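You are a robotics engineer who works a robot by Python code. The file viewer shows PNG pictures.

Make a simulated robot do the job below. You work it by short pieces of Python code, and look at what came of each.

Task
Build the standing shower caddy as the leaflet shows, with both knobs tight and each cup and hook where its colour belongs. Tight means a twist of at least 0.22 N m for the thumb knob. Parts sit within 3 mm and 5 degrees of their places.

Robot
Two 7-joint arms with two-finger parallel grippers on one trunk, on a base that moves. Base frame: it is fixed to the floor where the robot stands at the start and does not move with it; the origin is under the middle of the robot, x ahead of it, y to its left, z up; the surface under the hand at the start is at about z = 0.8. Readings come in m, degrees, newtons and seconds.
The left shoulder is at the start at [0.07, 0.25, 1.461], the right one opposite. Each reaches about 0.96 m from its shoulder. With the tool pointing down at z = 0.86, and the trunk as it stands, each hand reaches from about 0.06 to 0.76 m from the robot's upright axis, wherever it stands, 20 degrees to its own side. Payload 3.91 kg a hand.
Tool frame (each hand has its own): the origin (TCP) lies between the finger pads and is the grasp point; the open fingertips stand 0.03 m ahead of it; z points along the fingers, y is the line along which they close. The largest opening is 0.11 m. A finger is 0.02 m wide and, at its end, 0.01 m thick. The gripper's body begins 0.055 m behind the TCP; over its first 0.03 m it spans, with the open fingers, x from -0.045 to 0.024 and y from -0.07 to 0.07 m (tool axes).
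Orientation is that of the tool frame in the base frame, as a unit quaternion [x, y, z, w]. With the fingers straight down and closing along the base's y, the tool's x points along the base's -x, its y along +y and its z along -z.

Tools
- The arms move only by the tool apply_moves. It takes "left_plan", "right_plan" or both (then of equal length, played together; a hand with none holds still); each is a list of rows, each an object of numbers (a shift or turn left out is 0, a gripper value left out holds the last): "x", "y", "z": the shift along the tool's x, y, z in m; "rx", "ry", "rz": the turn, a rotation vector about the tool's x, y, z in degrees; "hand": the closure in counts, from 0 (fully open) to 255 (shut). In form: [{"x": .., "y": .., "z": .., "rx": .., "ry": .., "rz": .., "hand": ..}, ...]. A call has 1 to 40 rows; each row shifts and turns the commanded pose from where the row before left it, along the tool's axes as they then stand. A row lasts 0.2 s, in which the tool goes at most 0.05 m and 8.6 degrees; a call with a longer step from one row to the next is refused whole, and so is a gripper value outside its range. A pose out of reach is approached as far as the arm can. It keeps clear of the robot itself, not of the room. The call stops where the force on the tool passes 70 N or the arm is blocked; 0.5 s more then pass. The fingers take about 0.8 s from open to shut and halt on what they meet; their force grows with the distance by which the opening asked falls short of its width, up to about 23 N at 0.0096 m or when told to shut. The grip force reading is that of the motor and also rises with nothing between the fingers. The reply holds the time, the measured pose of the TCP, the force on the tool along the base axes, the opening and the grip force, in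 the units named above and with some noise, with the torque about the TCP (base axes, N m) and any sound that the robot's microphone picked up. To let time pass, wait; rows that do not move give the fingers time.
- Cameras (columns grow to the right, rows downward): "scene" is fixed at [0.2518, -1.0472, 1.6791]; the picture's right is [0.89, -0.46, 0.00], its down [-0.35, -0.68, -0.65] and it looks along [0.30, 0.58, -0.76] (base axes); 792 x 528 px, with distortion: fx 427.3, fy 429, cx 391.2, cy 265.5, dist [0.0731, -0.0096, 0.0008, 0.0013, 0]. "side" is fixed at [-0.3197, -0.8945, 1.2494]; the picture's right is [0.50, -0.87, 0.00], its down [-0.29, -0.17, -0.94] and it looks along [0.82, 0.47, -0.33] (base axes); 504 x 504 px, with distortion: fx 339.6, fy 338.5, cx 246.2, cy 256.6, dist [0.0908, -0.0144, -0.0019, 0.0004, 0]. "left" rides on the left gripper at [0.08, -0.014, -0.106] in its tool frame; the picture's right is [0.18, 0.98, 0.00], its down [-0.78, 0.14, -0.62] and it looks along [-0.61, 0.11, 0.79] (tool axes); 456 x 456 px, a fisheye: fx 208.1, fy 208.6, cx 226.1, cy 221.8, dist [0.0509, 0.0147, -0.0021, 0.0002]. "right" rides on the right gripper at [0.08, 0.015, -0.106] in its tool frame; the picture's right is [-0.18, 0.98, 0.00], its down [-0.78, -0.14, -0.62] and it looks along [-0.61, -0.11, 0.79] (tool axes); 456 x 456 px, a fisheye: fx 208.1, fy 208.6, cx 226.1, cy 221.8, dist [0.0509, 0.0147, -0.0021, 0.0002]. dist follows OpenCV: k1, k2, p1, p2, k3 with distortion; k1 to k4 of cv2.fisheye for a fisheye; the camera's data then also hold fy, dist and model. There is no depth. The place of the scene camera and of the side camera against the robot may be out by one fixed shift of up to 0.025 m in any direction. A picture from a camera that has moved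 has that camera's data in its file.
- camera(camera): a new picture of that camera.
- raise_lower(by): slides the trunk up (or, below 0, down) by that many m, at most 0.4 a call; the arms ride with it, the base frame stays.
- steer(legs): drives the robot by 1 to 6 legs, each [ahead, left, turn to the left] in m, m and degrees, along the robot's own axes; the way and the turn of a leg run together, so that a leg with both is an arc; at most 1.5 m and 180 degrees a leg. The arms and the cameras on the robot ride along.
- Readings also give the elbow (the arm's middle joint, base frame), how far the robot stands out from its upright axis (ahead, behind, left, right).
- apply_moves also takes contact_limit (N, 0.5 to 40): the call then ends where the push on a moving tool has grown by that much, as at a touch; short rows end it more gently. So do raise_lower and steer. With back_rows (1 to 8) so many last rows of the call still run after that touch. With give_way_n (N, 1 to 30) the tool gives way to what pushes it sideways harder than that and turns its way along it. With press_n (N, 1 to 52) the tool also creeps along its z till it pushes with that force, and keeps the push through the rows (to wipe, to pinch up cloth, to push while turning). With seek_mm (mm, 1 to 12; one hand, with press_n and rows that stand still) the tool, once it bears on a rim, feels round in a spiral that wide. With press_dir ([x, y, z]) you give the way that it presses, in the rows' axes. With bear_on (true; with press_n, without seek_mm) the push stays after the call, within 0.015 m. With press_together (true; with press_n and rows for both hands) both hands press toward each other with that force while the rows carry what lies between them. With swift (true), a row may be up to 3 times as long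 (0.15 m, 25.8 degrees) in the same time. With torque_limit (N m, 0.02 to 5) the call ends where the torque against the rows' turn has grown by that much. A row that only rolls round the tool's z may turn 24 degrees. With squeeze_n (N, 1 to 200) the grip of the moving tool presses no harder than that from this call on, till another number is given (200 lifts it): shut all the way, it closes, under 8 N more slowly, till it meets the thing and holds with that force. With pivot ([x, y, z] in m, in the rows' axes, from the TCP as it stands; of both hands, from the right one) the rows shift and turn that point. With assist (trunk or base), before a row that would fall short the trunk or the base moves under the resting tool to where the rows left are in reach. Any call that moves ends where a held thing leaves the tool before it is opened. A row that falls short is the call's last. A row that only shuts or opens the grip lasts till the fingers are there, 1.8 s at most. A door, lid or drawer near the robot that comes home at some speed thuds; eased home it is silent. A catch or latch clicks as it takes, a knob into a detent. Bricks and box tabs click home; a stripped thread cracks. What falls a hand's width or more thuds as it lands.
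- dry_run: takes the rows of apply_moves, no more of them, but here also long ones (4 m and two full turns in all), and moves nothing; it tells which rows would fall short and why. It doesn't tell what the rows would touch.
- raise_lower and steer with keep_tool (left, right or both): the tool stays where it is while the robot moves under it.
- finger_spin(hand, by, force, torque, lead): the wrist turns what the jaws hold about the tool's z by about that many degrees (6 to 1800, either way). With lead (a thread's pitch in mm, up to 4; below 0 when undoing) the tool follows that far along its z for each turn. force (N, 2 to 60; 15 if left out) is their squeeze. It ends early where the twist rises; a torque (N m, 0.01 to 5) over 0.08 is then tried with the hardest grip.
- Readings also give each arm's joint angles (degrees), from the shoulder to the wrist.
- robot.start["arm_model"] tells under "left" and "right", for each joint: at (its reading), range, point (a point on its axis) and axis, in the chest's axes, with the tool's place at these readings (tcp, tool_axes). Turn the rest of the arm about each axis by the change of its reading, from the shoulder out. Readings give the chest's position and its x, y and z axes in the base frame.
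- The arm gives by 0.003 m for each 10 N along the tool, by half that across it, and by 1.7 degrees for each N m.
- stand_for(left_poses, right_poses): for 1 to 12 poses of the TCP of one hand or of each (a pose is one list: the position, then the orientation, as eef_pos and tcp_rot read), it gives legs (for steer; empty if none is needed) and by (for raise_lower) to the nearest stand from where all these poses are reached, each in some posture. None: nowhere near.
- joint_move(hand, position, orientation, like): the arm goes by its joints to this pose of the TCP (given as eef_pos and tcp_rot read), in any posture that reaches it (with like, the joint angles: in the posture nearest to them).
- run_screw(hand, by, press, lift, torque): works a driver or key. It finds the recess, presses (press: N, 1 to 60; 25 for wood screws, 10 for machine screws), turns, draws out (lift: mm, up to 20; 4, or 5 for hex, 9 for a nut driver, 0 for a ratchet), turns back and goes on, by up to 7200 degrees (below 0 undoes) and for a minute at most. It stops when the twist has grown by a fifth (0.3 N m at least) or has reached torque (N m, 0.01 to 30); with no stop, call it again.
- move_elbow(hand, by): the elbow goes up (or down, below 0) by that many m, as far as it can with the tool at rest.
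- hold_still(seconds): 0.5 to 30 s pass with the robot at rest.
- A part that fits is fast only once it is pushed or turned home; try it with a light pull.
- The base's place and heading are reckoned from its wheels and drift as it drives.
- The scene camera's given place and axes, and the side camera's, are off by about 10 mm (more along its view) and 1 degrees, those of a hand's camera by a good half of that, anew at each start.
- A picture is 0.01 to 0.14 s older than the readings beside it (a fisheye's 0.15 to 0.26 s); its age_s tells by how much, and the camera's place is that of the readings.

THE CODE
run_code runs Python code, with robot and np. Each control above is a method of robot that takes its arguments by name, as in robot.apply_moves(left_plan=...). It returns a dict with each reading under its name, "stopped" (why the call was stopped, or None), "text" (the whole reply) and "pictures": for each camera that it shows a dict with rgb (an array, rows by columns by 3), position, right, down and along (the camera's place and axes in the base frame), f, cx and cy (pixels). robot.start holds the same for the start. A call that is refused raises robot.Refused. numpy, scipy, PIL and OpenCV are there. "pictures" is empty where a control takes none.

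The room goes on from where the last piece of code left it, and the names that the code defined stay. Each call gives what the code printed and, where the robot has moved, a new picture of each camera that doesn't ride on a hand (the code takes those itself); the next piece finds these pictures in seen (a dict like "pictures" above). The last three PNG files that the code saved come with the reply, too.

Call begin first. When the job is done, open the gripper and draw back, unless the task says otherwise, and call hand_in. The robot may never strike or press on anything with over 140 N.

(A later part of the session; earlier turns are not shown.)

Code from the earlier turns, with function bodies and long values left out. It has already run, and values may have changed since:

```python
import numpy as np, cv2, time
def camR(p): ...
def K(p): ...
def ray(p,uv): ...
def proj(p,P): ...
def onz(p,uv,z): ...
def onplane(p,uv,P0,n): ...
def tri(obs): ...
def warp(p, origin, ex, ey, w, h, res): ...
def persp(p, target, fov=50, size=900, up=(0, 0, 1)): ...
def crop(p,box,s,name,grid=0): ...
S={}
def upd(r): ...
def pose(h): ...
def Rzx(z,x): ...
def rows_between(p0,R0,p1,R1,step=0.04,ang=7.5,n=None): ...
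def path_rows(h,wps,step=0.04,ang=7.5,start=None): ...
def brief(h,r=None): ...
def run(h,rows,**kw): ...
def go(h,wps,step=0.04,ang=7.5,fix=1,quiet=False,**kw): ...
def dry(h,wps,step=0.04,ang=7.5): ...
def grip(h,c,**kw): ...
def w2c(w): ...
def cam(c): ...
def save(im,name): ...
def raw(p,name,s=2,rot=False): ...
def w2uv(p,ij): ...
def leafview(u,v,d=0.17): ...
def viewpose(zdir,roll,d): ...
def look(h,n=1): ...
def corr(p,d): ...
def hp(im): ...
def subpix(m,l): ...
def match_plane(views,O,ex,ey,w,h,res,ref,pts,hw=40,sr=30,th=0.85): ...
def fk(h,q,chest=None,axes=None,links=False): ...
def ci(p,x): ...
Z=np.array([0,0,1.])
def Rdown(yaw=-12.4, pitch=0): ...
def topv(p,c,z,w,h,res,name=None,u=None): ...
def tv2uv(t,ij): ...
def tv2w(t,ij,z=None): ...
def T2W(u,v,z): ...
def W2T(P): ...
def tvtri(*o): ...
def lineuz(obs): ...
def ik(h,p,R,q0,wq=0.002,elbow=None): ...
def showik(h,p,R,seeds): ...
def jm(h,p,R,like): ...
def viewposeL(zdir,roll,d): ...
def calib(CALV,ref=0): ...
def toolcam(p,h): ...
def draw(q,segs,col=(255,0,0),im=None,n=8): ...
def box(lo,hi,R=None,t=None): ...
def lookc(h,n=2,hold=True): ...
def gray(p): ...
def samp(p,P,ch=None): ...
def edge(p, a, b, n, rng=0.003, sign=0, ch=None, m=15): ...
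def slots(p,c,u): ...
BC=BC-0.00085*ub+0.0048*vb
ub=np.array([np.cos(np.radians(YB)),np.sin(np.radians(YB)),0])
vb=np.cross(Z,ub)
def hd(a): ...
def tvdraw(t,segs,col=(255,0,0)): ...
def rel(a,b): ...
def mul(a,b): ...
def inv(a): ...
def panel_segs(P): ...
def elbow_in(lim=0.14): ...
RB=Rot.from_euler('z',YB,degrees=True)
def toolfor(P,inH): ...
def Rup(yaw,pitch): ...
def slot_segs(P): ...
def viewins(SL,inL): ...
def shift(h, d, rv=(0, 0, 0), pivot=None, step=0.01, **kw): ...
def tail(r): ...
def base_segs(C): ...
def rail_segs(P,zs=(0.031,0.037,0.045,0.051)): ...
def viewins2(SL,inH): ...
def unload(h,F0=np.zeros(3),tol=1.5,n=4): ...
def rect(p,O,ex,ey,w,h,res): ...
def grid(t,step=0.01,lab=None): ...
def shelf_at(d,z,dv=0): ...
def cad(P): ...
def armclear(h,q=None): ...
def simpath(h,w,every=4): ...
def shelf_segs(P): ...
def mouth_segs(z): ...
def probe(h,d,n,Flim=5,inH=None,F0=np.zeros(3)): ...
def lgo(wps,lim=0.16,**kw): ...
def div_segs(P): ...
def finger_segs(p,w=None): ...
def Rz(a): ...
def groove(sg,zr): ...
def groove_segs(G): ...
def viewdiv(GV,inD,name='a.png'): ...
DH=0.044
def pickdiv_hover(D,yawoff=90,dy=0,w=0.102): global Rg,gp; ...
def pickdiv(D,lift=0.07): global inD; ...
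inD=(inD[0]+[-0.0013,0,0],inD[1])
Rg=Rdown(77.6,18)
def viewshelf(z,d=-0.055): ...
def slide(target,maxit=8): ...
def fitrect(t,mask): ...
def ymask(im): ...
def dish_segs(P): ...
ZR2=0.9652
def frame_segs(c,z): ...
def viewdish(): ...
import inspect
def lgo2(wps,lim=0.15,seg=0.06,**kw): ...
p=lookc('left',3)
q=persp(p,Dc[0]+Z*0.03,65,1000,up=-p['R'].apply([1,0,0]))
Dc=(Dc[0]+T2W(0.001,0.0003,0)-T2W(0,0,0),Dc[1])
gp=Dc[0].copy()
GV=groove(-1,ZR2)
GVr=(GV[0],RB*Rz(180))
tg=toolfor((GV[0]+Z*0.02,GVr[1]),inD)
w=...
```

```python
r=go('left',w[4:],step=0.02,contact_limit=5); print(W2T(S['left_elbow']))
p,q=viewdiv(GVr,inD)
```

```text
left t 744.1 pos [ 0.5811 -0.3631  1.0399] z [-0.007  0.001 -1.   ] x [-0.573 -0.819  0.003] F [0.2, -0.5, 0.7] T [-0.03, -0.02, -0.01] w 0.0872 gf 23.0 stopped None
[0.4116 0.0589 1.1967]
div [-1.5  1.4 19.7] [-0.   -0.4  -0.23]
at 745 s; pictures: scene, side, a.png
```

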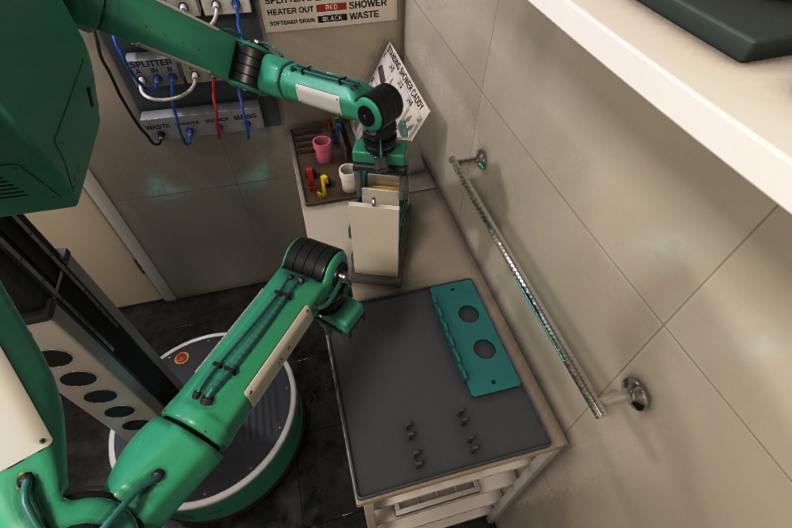

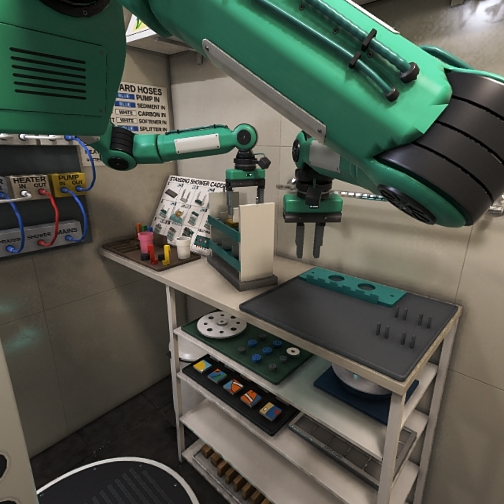

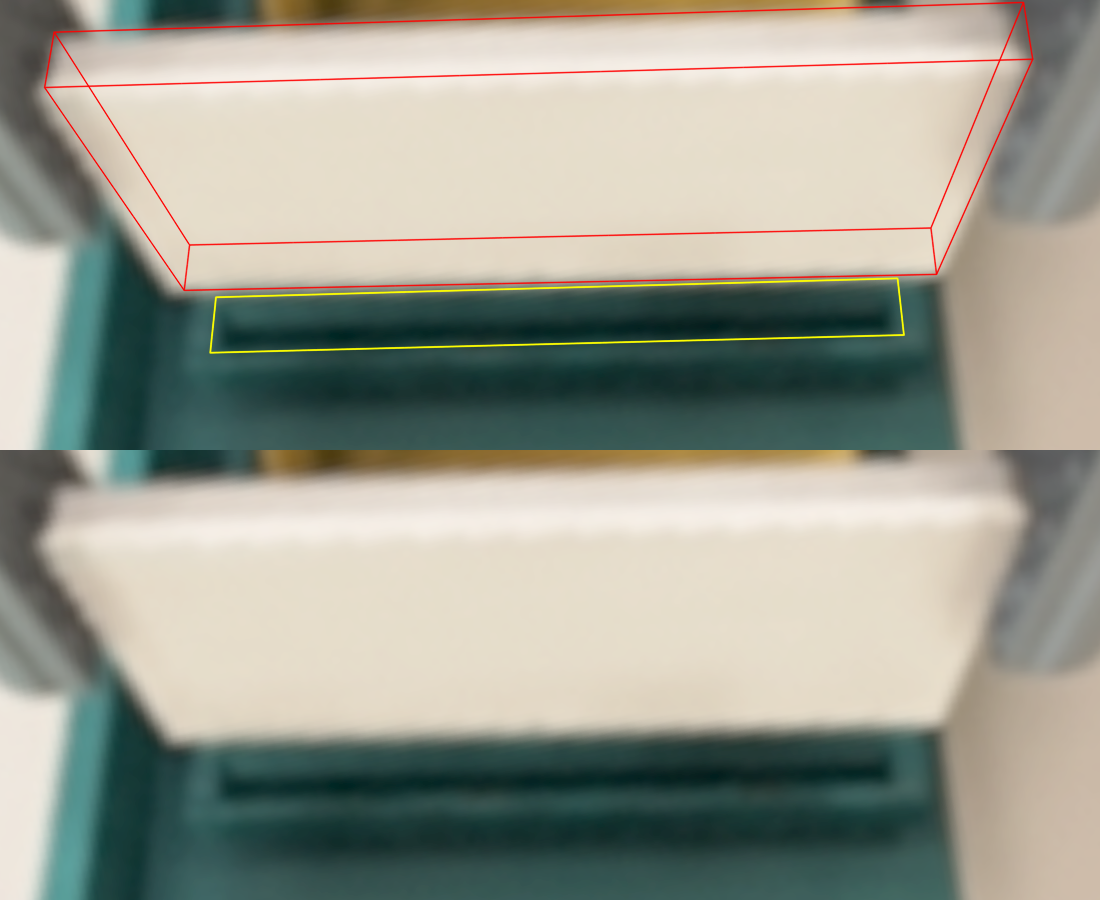

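```python
shift('left',GVr[1].apply([0.0011,-0.0022,0])+Z*-0.012)
P=mul(pose('left'),inD); print((rel(GVr,P)[0]*1000).round(1))
r=shift('left',[0,0,-0.022],step=0.002,contact_limit=3); brief('left')
P=mul(pose('left'),inD); print((rel(GVr,P)[0]*1000).round(1))
p,q=viewdiv(GVr,inD)
```

```text
[-1.  -0.7  8.4]
STOPPED: stopped in row 12 (left hand): the force on the tool changed by as much as was asked; the commanded pose now lies on the row's line, as far along as the tool got
left t 748.4 pos [ 0.582  -0.3601  1.0108] z [-0.003  0.001 -1.   ] x [-0.573 -0.819  0.001] F [-1.5, 0.7, 0.3] T [-0.01, 0.0, 0.01] w 0.0872 gf 22.9 stopped stopped in row 12 (left hand): the force on the tool changed by as much as was asked; the commanded pose now lies on the row's line, as far along as the tool got
[-0.4 -1.8 -9.5]
div [-0.8 -1.9 -9.9] [-0.03 -0.26 -0.29]
at 749 s; pictures: scene, side, a.png
```

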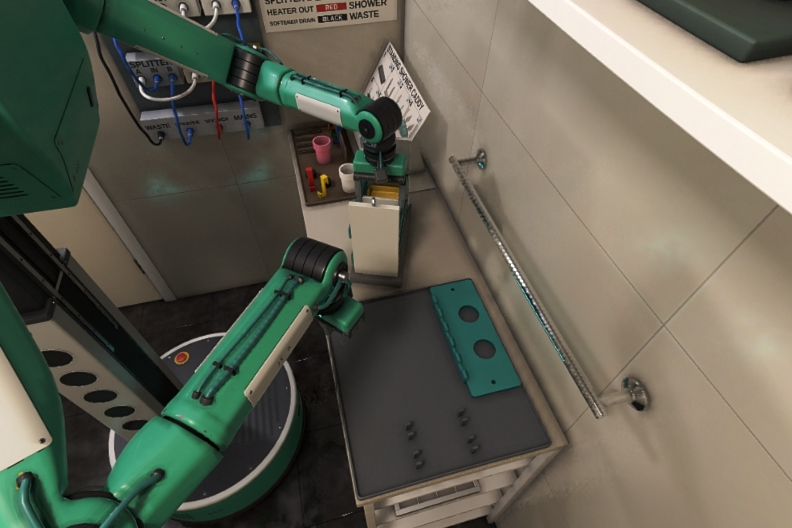

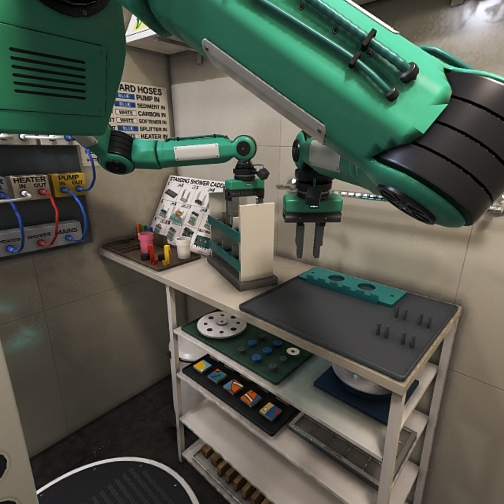

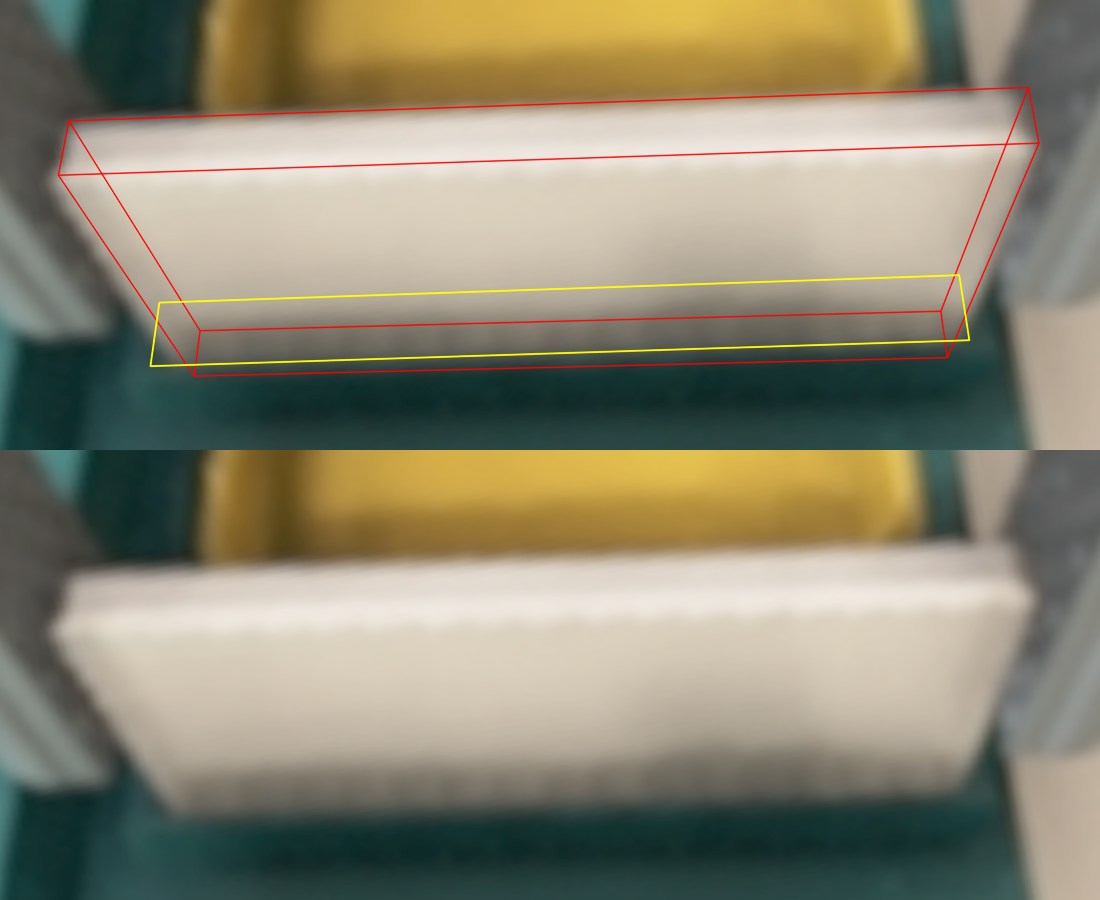

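```python
probe('left',-Z*0.0010,3,4,inD)
unload('left')
grip('left',w2c(0.10)); brief('left')
r=shift('left',[0,0,0.04],step=0.006,contact_limit=4); brief('left')
r=shift('left',[0,0,0.07],step=0.02); brief('left')
p=lookc('left',4)
q=persp(p,GV[0]+Z*0.04,80,1000,up=-p['R'].apply([1,0,0]))
save(draw(q,div_segs((GV[0]-Z*0.0087,GV[1]))),'a.png'); print(W2T(S['left_elbow']))
```

```text
[  1.  -40.3 132.6] [-1.8 -0.1  1.9] [ 0.01 -0.03 -0.03]
[  0.9 -40.  132.5] [-1.7 -0.8  4.3] [-0.03 -0.03 -0.01]
force [-0.58 -0.08  0.08]
left t 753.5 pos [ 0.5819 -0.3589  1.011 ] z [-0.004 -0.    -1.   ] x [-0.571 -0.821  0.003] F [-0.1, -0.2, 0.8] T [0.01, 0.01, 0.01] w 0.0999 gf 0.1 stopped None
left t 755.5 pos [ 0.5826 -0.362   1.0499] z [-0.003  0.001 -1.   ] x [-0.571 -0.821  0.001] F [-0.3, -0.5, 0.7] T [0.02, 0.02, 0.0] w 0.0999 gf 0.0 stopped None
left t 756.7 pos [ 0.5829 -0.3603  1.1208] z [-0.003  0.001 -1.   ] x [-0.571 -0.821  0.001] F [-0.8, -0.1, 0.1] T [-0.02, -0.04, 0.0] w 0.0999 gf 0.1 stopped None
[0.4321 0.0676 1.2258]
at 757 s; pictures: scene, side, a.png
```

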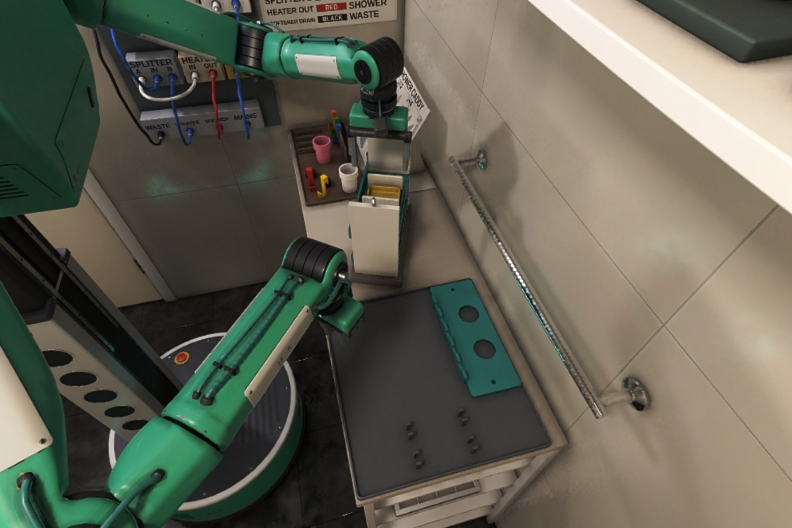

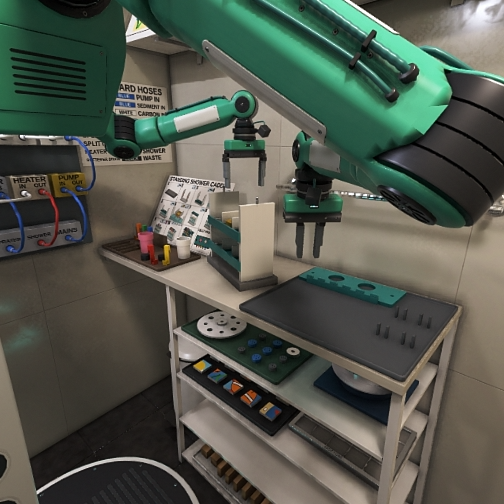

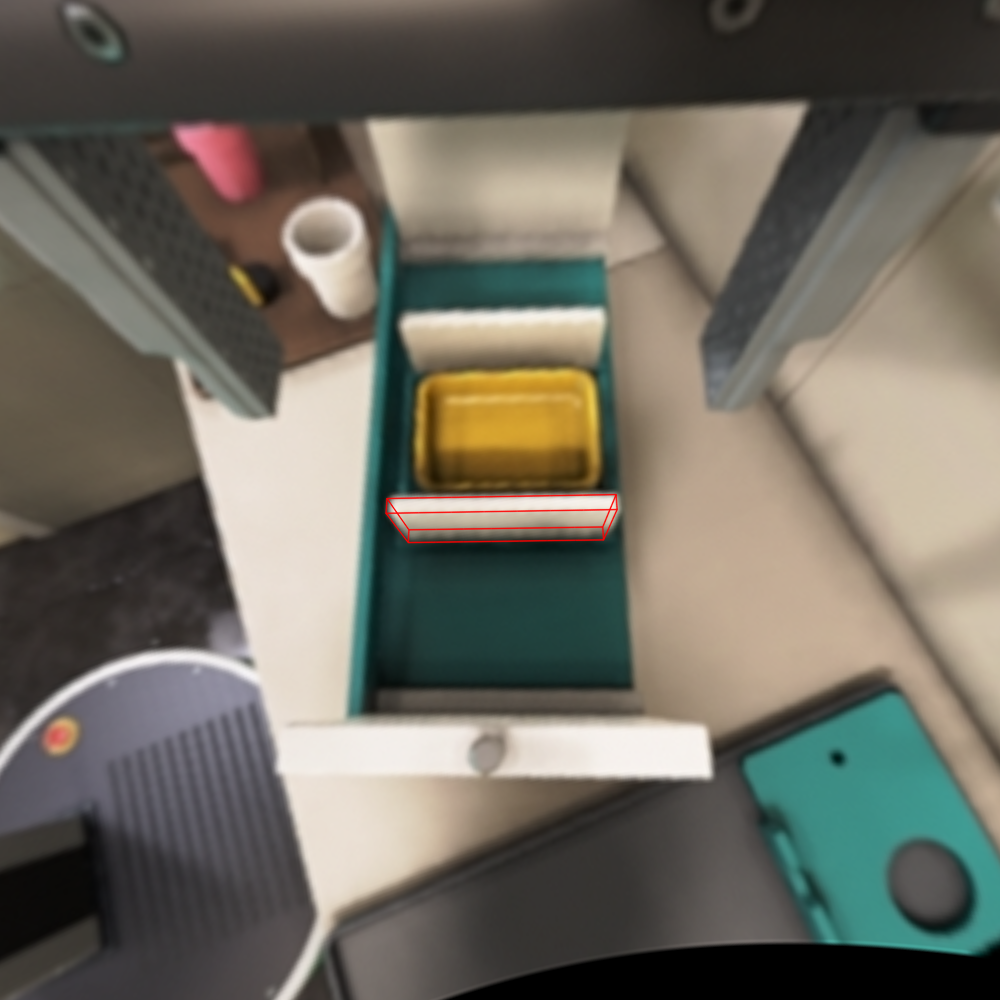

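```python
SV=[p]
R0=pose('left')[1]
go('left',[(BC+vb*0.03+Z*(1.14-BC[2]),R0)],quiet=True); SV.append(lookc('left',4)); print(W2T(S['left_elbow']))
go('left',[(BC+vb*0.10+ub*0.0+Z*(1.14-BC[2]),R0)],quiet=True); SV.append(lookc('left',4)); print(W2T(S['left_elbow']))
go('left',[(BC+vb*0.16+ub*0.0+Z*(1.125-BC[2]),R0)],quiet=True); SV.append(lookc('left',4)); print(W2T(S['left_elbow']))
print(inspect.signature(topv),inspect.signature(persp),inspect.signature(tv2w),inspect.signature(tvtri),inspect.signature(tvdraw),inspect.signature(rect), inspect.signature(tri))
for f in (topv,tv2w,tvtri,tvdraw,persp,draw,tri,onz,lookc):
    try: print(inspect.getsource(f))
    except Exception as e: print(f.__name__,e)
ims=[]
for pp,sg in ((SV[0],-1),(SV[1],-1),(SV[2],-1),(SV[2],1),(SV[3],1)):
    c=BC+vb*0.125*sg; c[2]=1.063
    q=persp(pp,c,20,400,up=vb)
    segs=box([-0.055,-0.006,-0.02],[0.055,0.006,-0.01],RB,c)+box([-0.004,-0.004,-0.01],[0.004,0.004,0.01],RB,c)
    ims.append(np.vstack([draw(q,segs),q['rgb']]))
save(np.hstack(ims),'a.png')
```

```text
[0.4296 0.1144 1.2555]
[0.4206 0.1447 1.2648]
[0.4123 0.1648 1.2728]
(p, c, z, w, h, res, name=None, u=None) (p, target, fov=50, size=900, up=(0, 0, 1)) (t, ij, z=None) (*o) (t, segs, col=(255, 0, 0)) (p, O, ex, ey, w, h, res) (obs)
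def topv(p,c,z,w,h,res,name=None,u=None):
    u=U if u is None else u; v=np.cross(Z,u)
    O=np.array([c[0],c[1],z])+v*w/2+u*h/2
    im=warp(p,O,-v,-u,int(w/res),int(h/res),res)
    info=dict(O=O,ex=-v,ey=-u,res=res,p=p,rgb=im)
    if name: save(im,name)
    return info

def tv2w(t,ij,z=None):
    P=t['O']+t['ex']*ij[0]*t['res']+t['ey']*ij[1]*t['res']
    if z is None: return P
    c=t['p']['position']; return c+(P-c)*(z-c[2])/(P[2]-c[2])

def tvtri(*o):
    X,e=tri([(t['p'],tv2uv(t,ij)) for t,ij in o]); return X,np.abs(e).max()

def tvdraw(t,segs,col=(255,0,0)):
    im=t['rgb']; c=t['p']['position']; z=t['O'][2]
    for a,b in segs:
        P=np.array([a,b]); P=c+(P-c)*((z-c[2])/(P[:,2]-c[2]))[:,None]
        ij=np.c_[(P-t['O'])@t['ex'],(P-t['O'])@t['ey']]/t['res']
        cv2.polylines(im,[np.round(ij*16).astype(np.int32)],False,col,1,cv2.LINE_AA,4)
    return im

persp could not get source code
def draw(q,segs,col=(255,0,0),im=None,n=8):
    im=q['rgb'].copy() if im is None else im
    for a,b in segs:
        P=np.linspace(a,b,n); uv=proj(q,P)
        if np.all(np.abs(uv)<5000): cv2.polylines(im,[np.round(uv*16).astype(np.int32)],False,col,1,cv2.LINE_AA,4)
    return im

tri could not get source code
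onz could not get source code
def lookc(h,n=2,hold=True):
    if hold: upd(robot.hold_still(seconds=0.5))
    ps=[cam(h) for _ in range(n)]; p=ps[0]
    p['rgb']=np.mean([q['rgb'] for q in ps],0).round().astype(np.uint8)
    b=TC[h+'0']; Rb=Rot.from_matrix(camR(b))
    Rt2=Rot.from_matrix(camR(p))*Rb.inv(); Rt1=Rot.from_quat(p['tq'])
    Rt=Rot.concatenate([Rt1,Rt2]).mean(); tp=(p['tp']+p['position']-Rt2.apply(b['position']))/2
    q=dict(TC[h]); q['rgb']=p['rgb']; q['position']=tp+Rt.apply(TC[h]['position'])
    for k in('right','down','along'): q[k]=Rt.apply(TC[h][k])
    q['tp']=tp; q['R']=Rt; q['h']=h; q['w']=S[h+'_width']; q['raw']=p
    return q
at 763 s; pictures: scene, side, a.png
```

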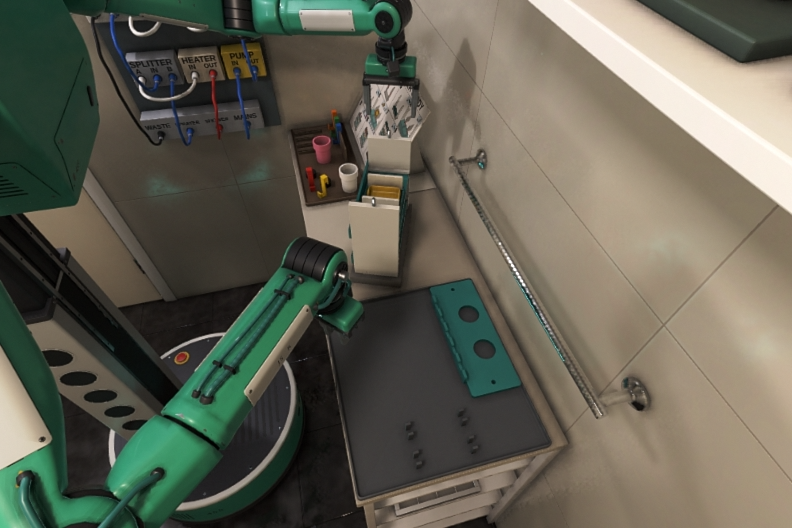

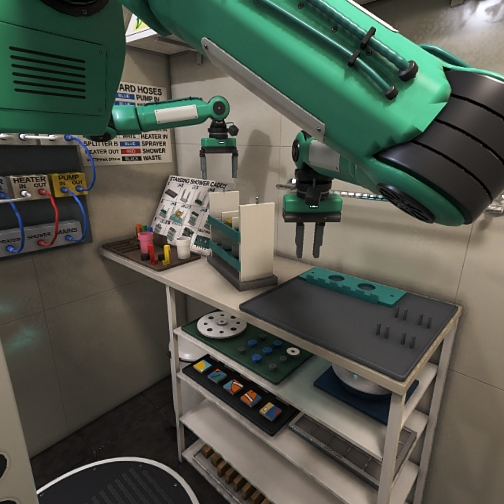

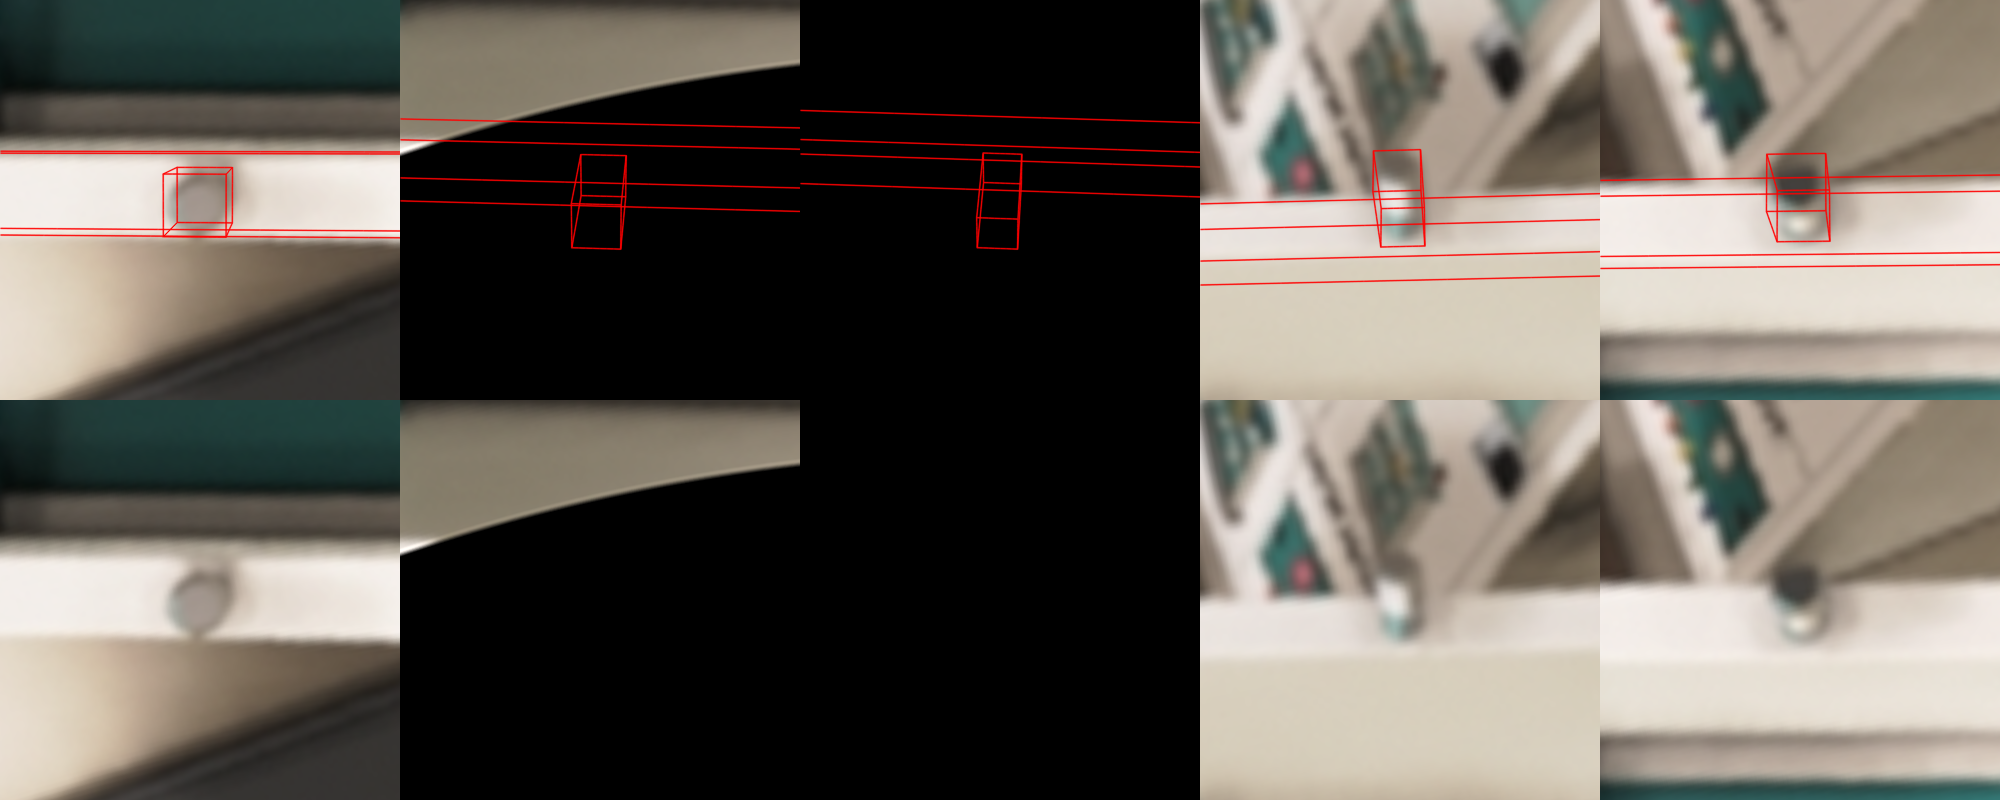

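```python
go('left',[(BC+vb*0.05+Z*(1.135-BC[2]),R0)],quiet=True,fix=0)
r=lgo2([(T2W(0.53,-0.14,1.12),R0)],lim=0.16)
Rt_=Rdown(-12.4)
wr=[(T2W(0.62,-0.55,0.98),Rdown(0,5)),(T2W(0.70,-0.53,0.93),Rt_)]
dry('right',wr); simpath('right',wr,4)
```

```text
elbow [0.389 0.173 1.243] -> [0.378 0.155 1.21 ]
elbow [0.371 0.183 1.225] -> [0.355 0.164 1.188]
L [ 0.5313 -0.1394  1.1223] [44.4, 31.1, -52.6, 113.3, 56.8, -111.4, 130.2] [0.355 0.164 1.188] None
every row is in reach
[ 27.  50. -48. 112.  52. -86.  12.] 0.0 [[0.24, -0.83, 1.2], [0.5, -0.57, 1.2]] (0.245, 'Rstud')
[ 37.  33. -47.  83.  46. -87.  25.] 0.0 [[0.32, -0.74, 1.16], [0.64, -0.55, 1.15]] (0.113, 'rail')
[ 43.  24. -48.  64.  45. -85.  26.] 0.0 [[0.36, -0.68, 1.17], [0.7, -0.53, 1.12]] (0.042, 'rail')
at 768 s; pictures: scene, side
```

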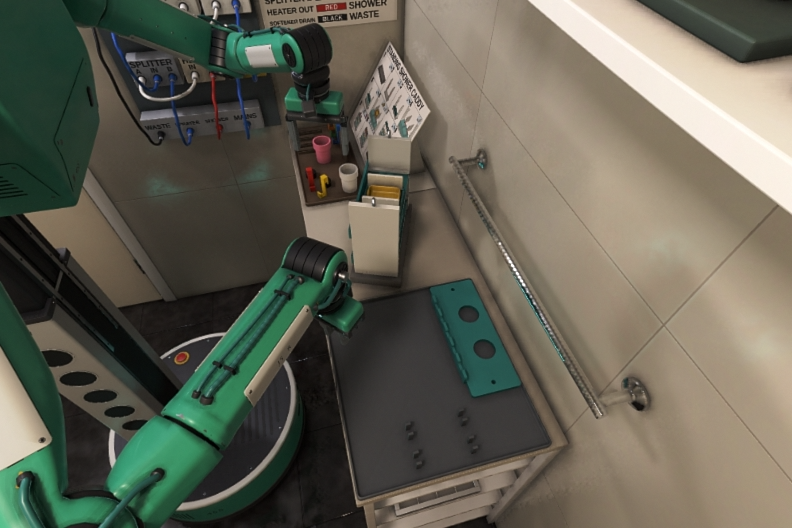

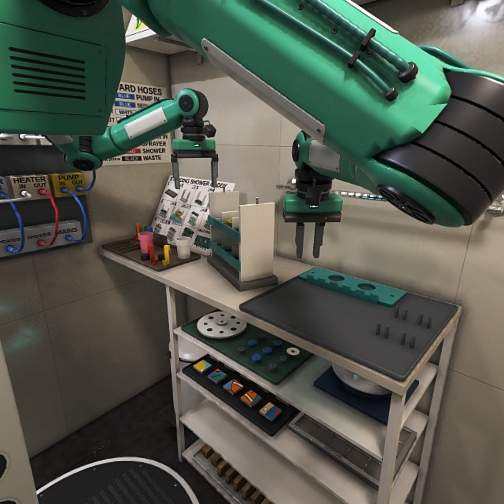

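```python
grip('right',0)
PV=[]
for u_,v_,z_,pt in ((0.66,-0.60,0.90,10),(0.66,-0.45,0.90,10),(0.74,-0.45,0.90,20),(0.74,-0.60,0.90,20)):
    wr=[(T2W(u_,v_,z_),Rdown(-12.4,pt))]
    go('right',wr,quiet=True); PV.append(lookc('right',4)); print(W2T(pose('right')[0]),min(armclear('right').values()),S['stopped'])
ims=[topv(p,T2W(0.775,-0.525,0),0.811,0.36,0.16,0.0004)['rgb'] for p in PV]
save(np.vstack([np.hstack(ims[:2]),np.hstack(ims[2:])]),'a.png')
save(np.hstack([p['rgb'] for p in PV]),'b.png')
```

```text
[ 0.661  -0.6007  0.9003] (0.113, 'rail') None
[ 0.6599 -0.45    0.8999] (0.063, 'Rpanel') None
[ 0.7419 -0.4486  0.9023] (0.057, 'Rpanel') None
[ 0.7395 -0.602   0.8986] (0.064, 'rail') None
at 780 s; pictures: scene, side, a.png, b.png
```

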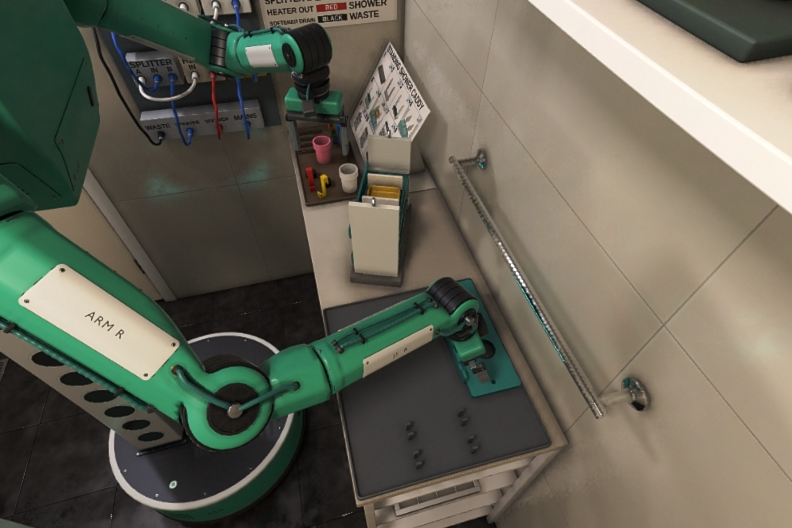

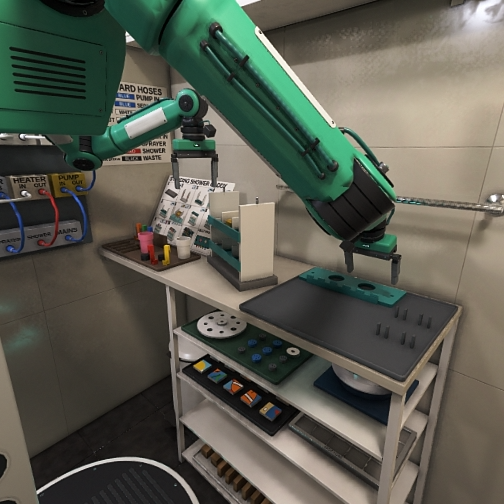

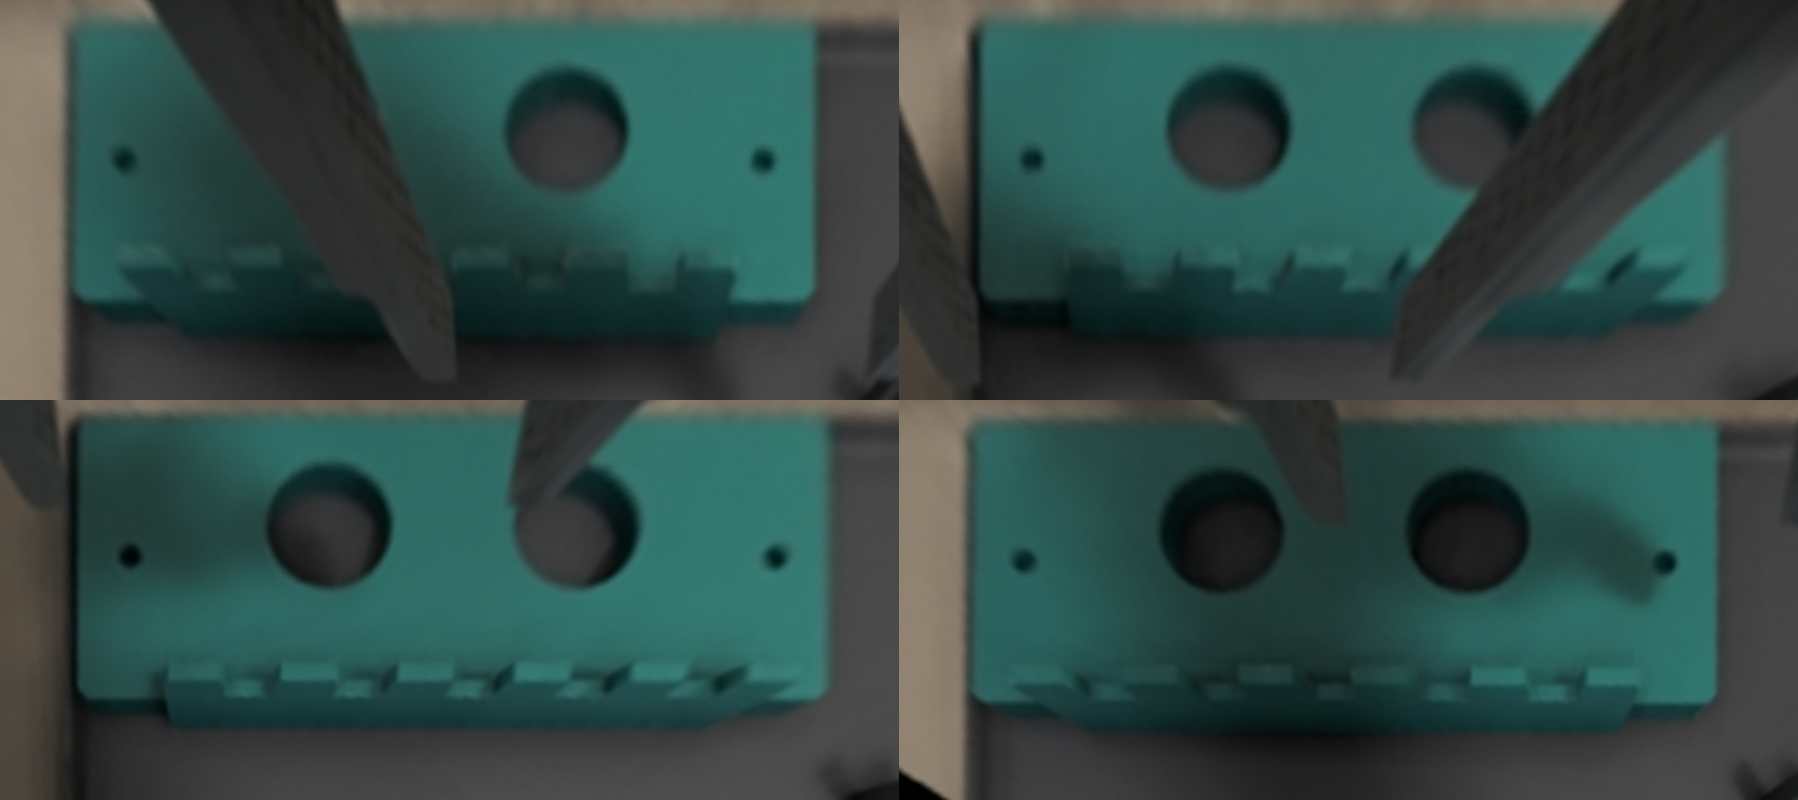

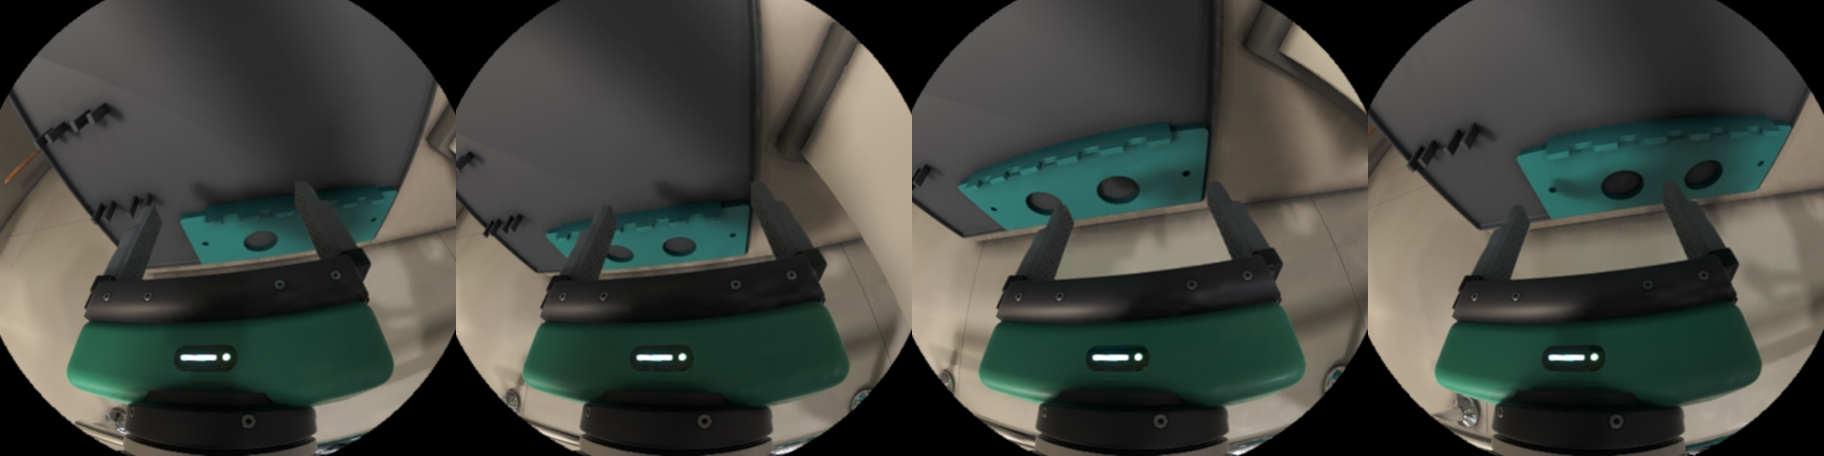

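```python
tv=[topv(p,T2W(0.775,-0.525,0),0.811,0.36,0.16,0.0004) for p in PV]
def tt(name,*o):
    X,e=tvtri(*[(tv[i],(x-(899 if i%2 else 0),y-(400 if i>1 else 0))) for i,x,y in o]); print(name,W2T(X).round(4),round(e,2)); return X
hL=tt('hL',(0,124,160),(1,1032,159),(2,130,556),(3,1024,561))
hR=tt('hR',(0,763,160),(2,776,557),(3,1665,563))
cL=tt('cL',(1,1229,128),(2,329,526),(3,1221,531))
cR=tt('cR',(0,566,129),(1,1474,128),(2,577,526),(3,1468,531))
tt('rail top front L',(0,119,266),(1,1069,267),(2,165,681),(3,1008,684))
tt('rail top front R',(0,738,269),(1,1686,266),(2,800,680),(3,1638,686))
tt('rail bottom front L',(0,187,337),(1,1074,338),(2,172,727),(3,1090,731))
tt('rail bottom front R',(0,716,340),(1,1608,338),(2,705,728),(3,1623,732))
tt('back R',(0,816,20),(2,830,414),(3,1718,422))
tt('front R',(0,814,301),(1,1725,300),(2,828,699),(3,1716,704))
print(np.linalg.norm(hL-hR))
for k in (2,3):
    q=persp(PV[k],T2W(0.735,-0.525,0.82),85,1800,up=Z); q['rgb']=(255*(q['rgb']/255.)**0.6).astype(np.uint8); save(q['rgb'][550:1150],'ab'[k-2]+'.png')
```

```text
hL [ 0.7876 -0.3982  0.8142] 1.0
hR [ 0.7872 -0.6496  0.8144] 0.7
cL [ 0.7998 -0.4758  0.8142] 0.7
cR [ 0.7995 -0.5723  0.8143] 0.7
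rail top front L [ 0.7264 -0.4144  0.8319] 1.1
rail top front R [ 0.7264 -0.6336  0.8315] 1.1
rail bottom front L [ 0.7274 -0.4135  0.8036] 1.2
rail bottom front R [ 0.7265 -0.6353  0.8041] 1.5
back R [ 0.8429 -0.6706  0.8142] 0.8
front R [ 0.7312 -0.6693  0.8151] 0.8
0.2513954496091614
at 780 s; pictures: a.png, b.png
```

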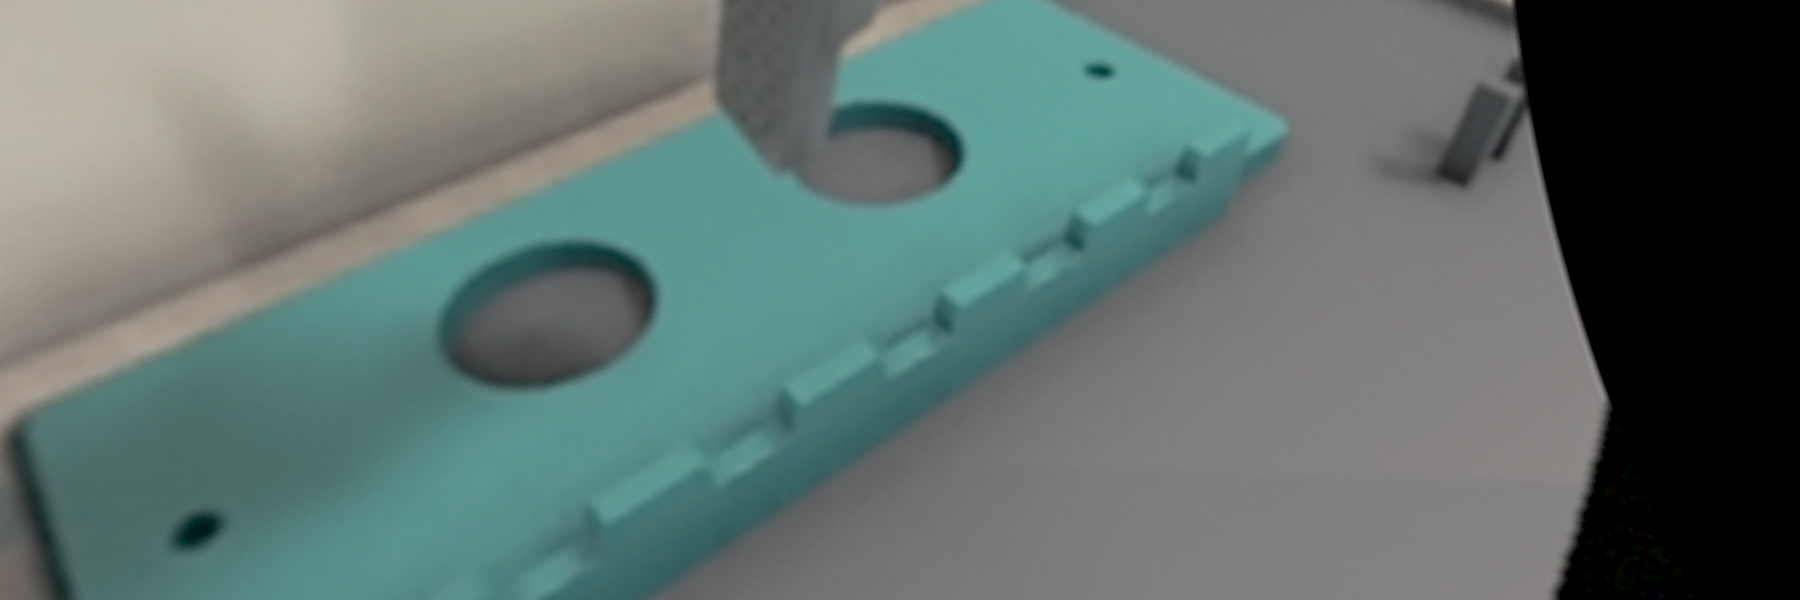

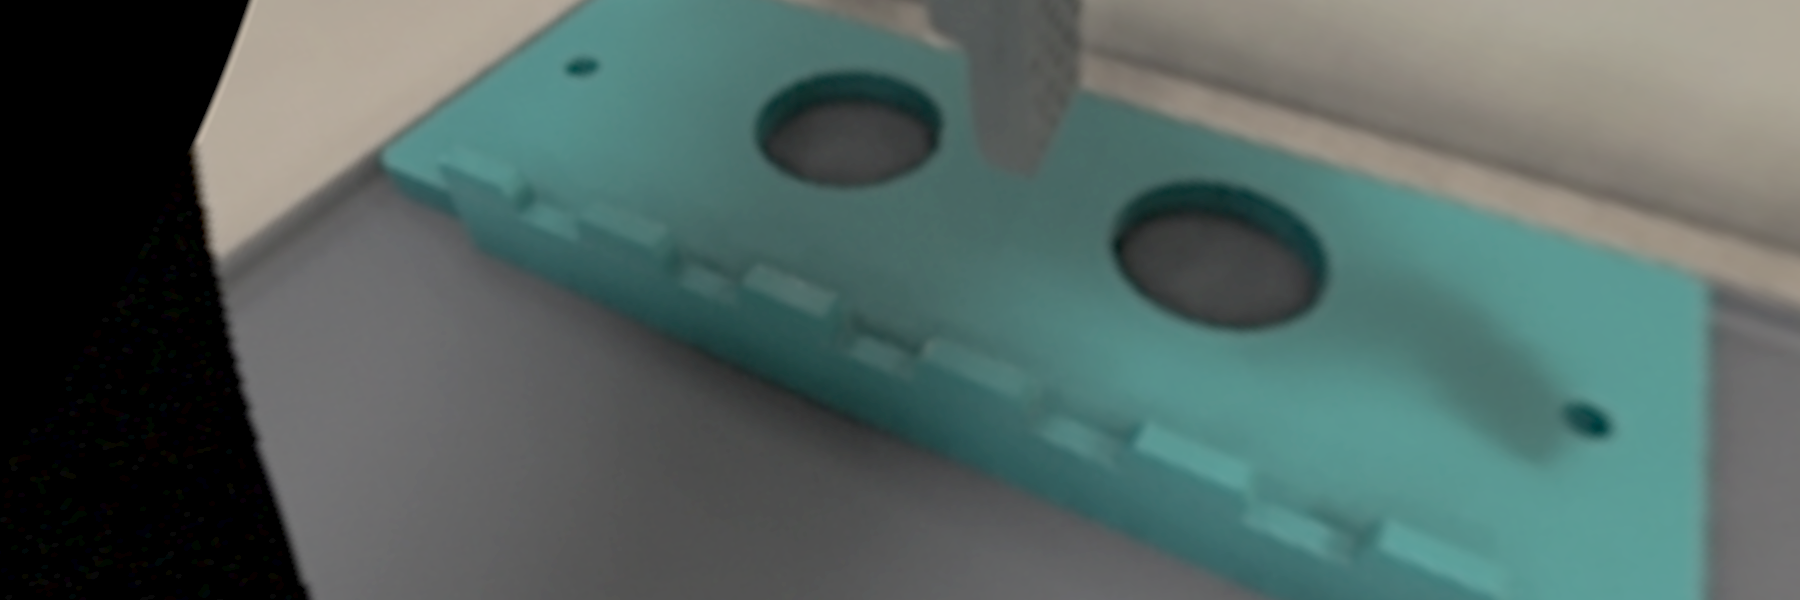

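```python
PC=(hL+hR)/2; PC[2]=0.814; d=hL-hR; yP=np.degrees(np.arctan2(d[1],d[0]))-90; print(yP,W2T(PC))
TP=(PC,Rz(yP))
def circ(c,r,R,n=20):
    P=[c+R.apply([r*np.cos(a),r*np.sin(a),0]) for a in np.linspace(0,2*np.pi,n+1)]; return list(zip(P[:-1],P[1:]))
def plate_segs(P):
    s=box([-0.055,-0.145,-0.010],[0.055,0.145,0],P[1],P[0])+box([-0.061,-0.11,-0.010],[-0.055,0.11,0.018],P[1],P[0])
    for sg in (1,-1):
        s+=circ(P[0]+P[1].apply([0,0.125*sg,0]),0.0045,P[1],12)+circ(P[0]+P[1].apply([0.012,0.048*sg,0]),0.024,P[1])
    return s
Rg=Rdown(yP,20); tip=PC+TP[1].apply([0.012,0,0]); tip[2]=0.809
gp=tip-Rg.apply([0,0,0.03]); print(W2T(gp))
grip('right',w2c(0.08))
go('right',[(gp+Z*0.03,Rg)],step=0.03); print(armclear('right'))
p=lookc('right',4); q=persp(p,PC,95,1500,up=Z)
save(draw(q,finger_segs(p),(0,0,255),draw(q,plate_segs(TP)))[350:1150],'a.png')
```

```text
-12.515378467633624 [ 0.7874 -0.5239  0.814 ]
[ 0.7892 -0.5239  0.8372]
right t 782.5 pos [ 0.6571 -0.6813  0.8682] z [ 0.34  -0.078 -0.937] x [-0.914  0.208 -0.349] F [0.2, 0.7, -0.2] T [-0.01, -0.02, 0.0] w 0.0796 gf 0.1 stopped None
{'fore': (0.038, 'rail'), 'wrist': (0.026, 'rail'), 'elbow': (0.308, 'Rpanel')}
at 783 s; pictures: scene, side, a.png
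```

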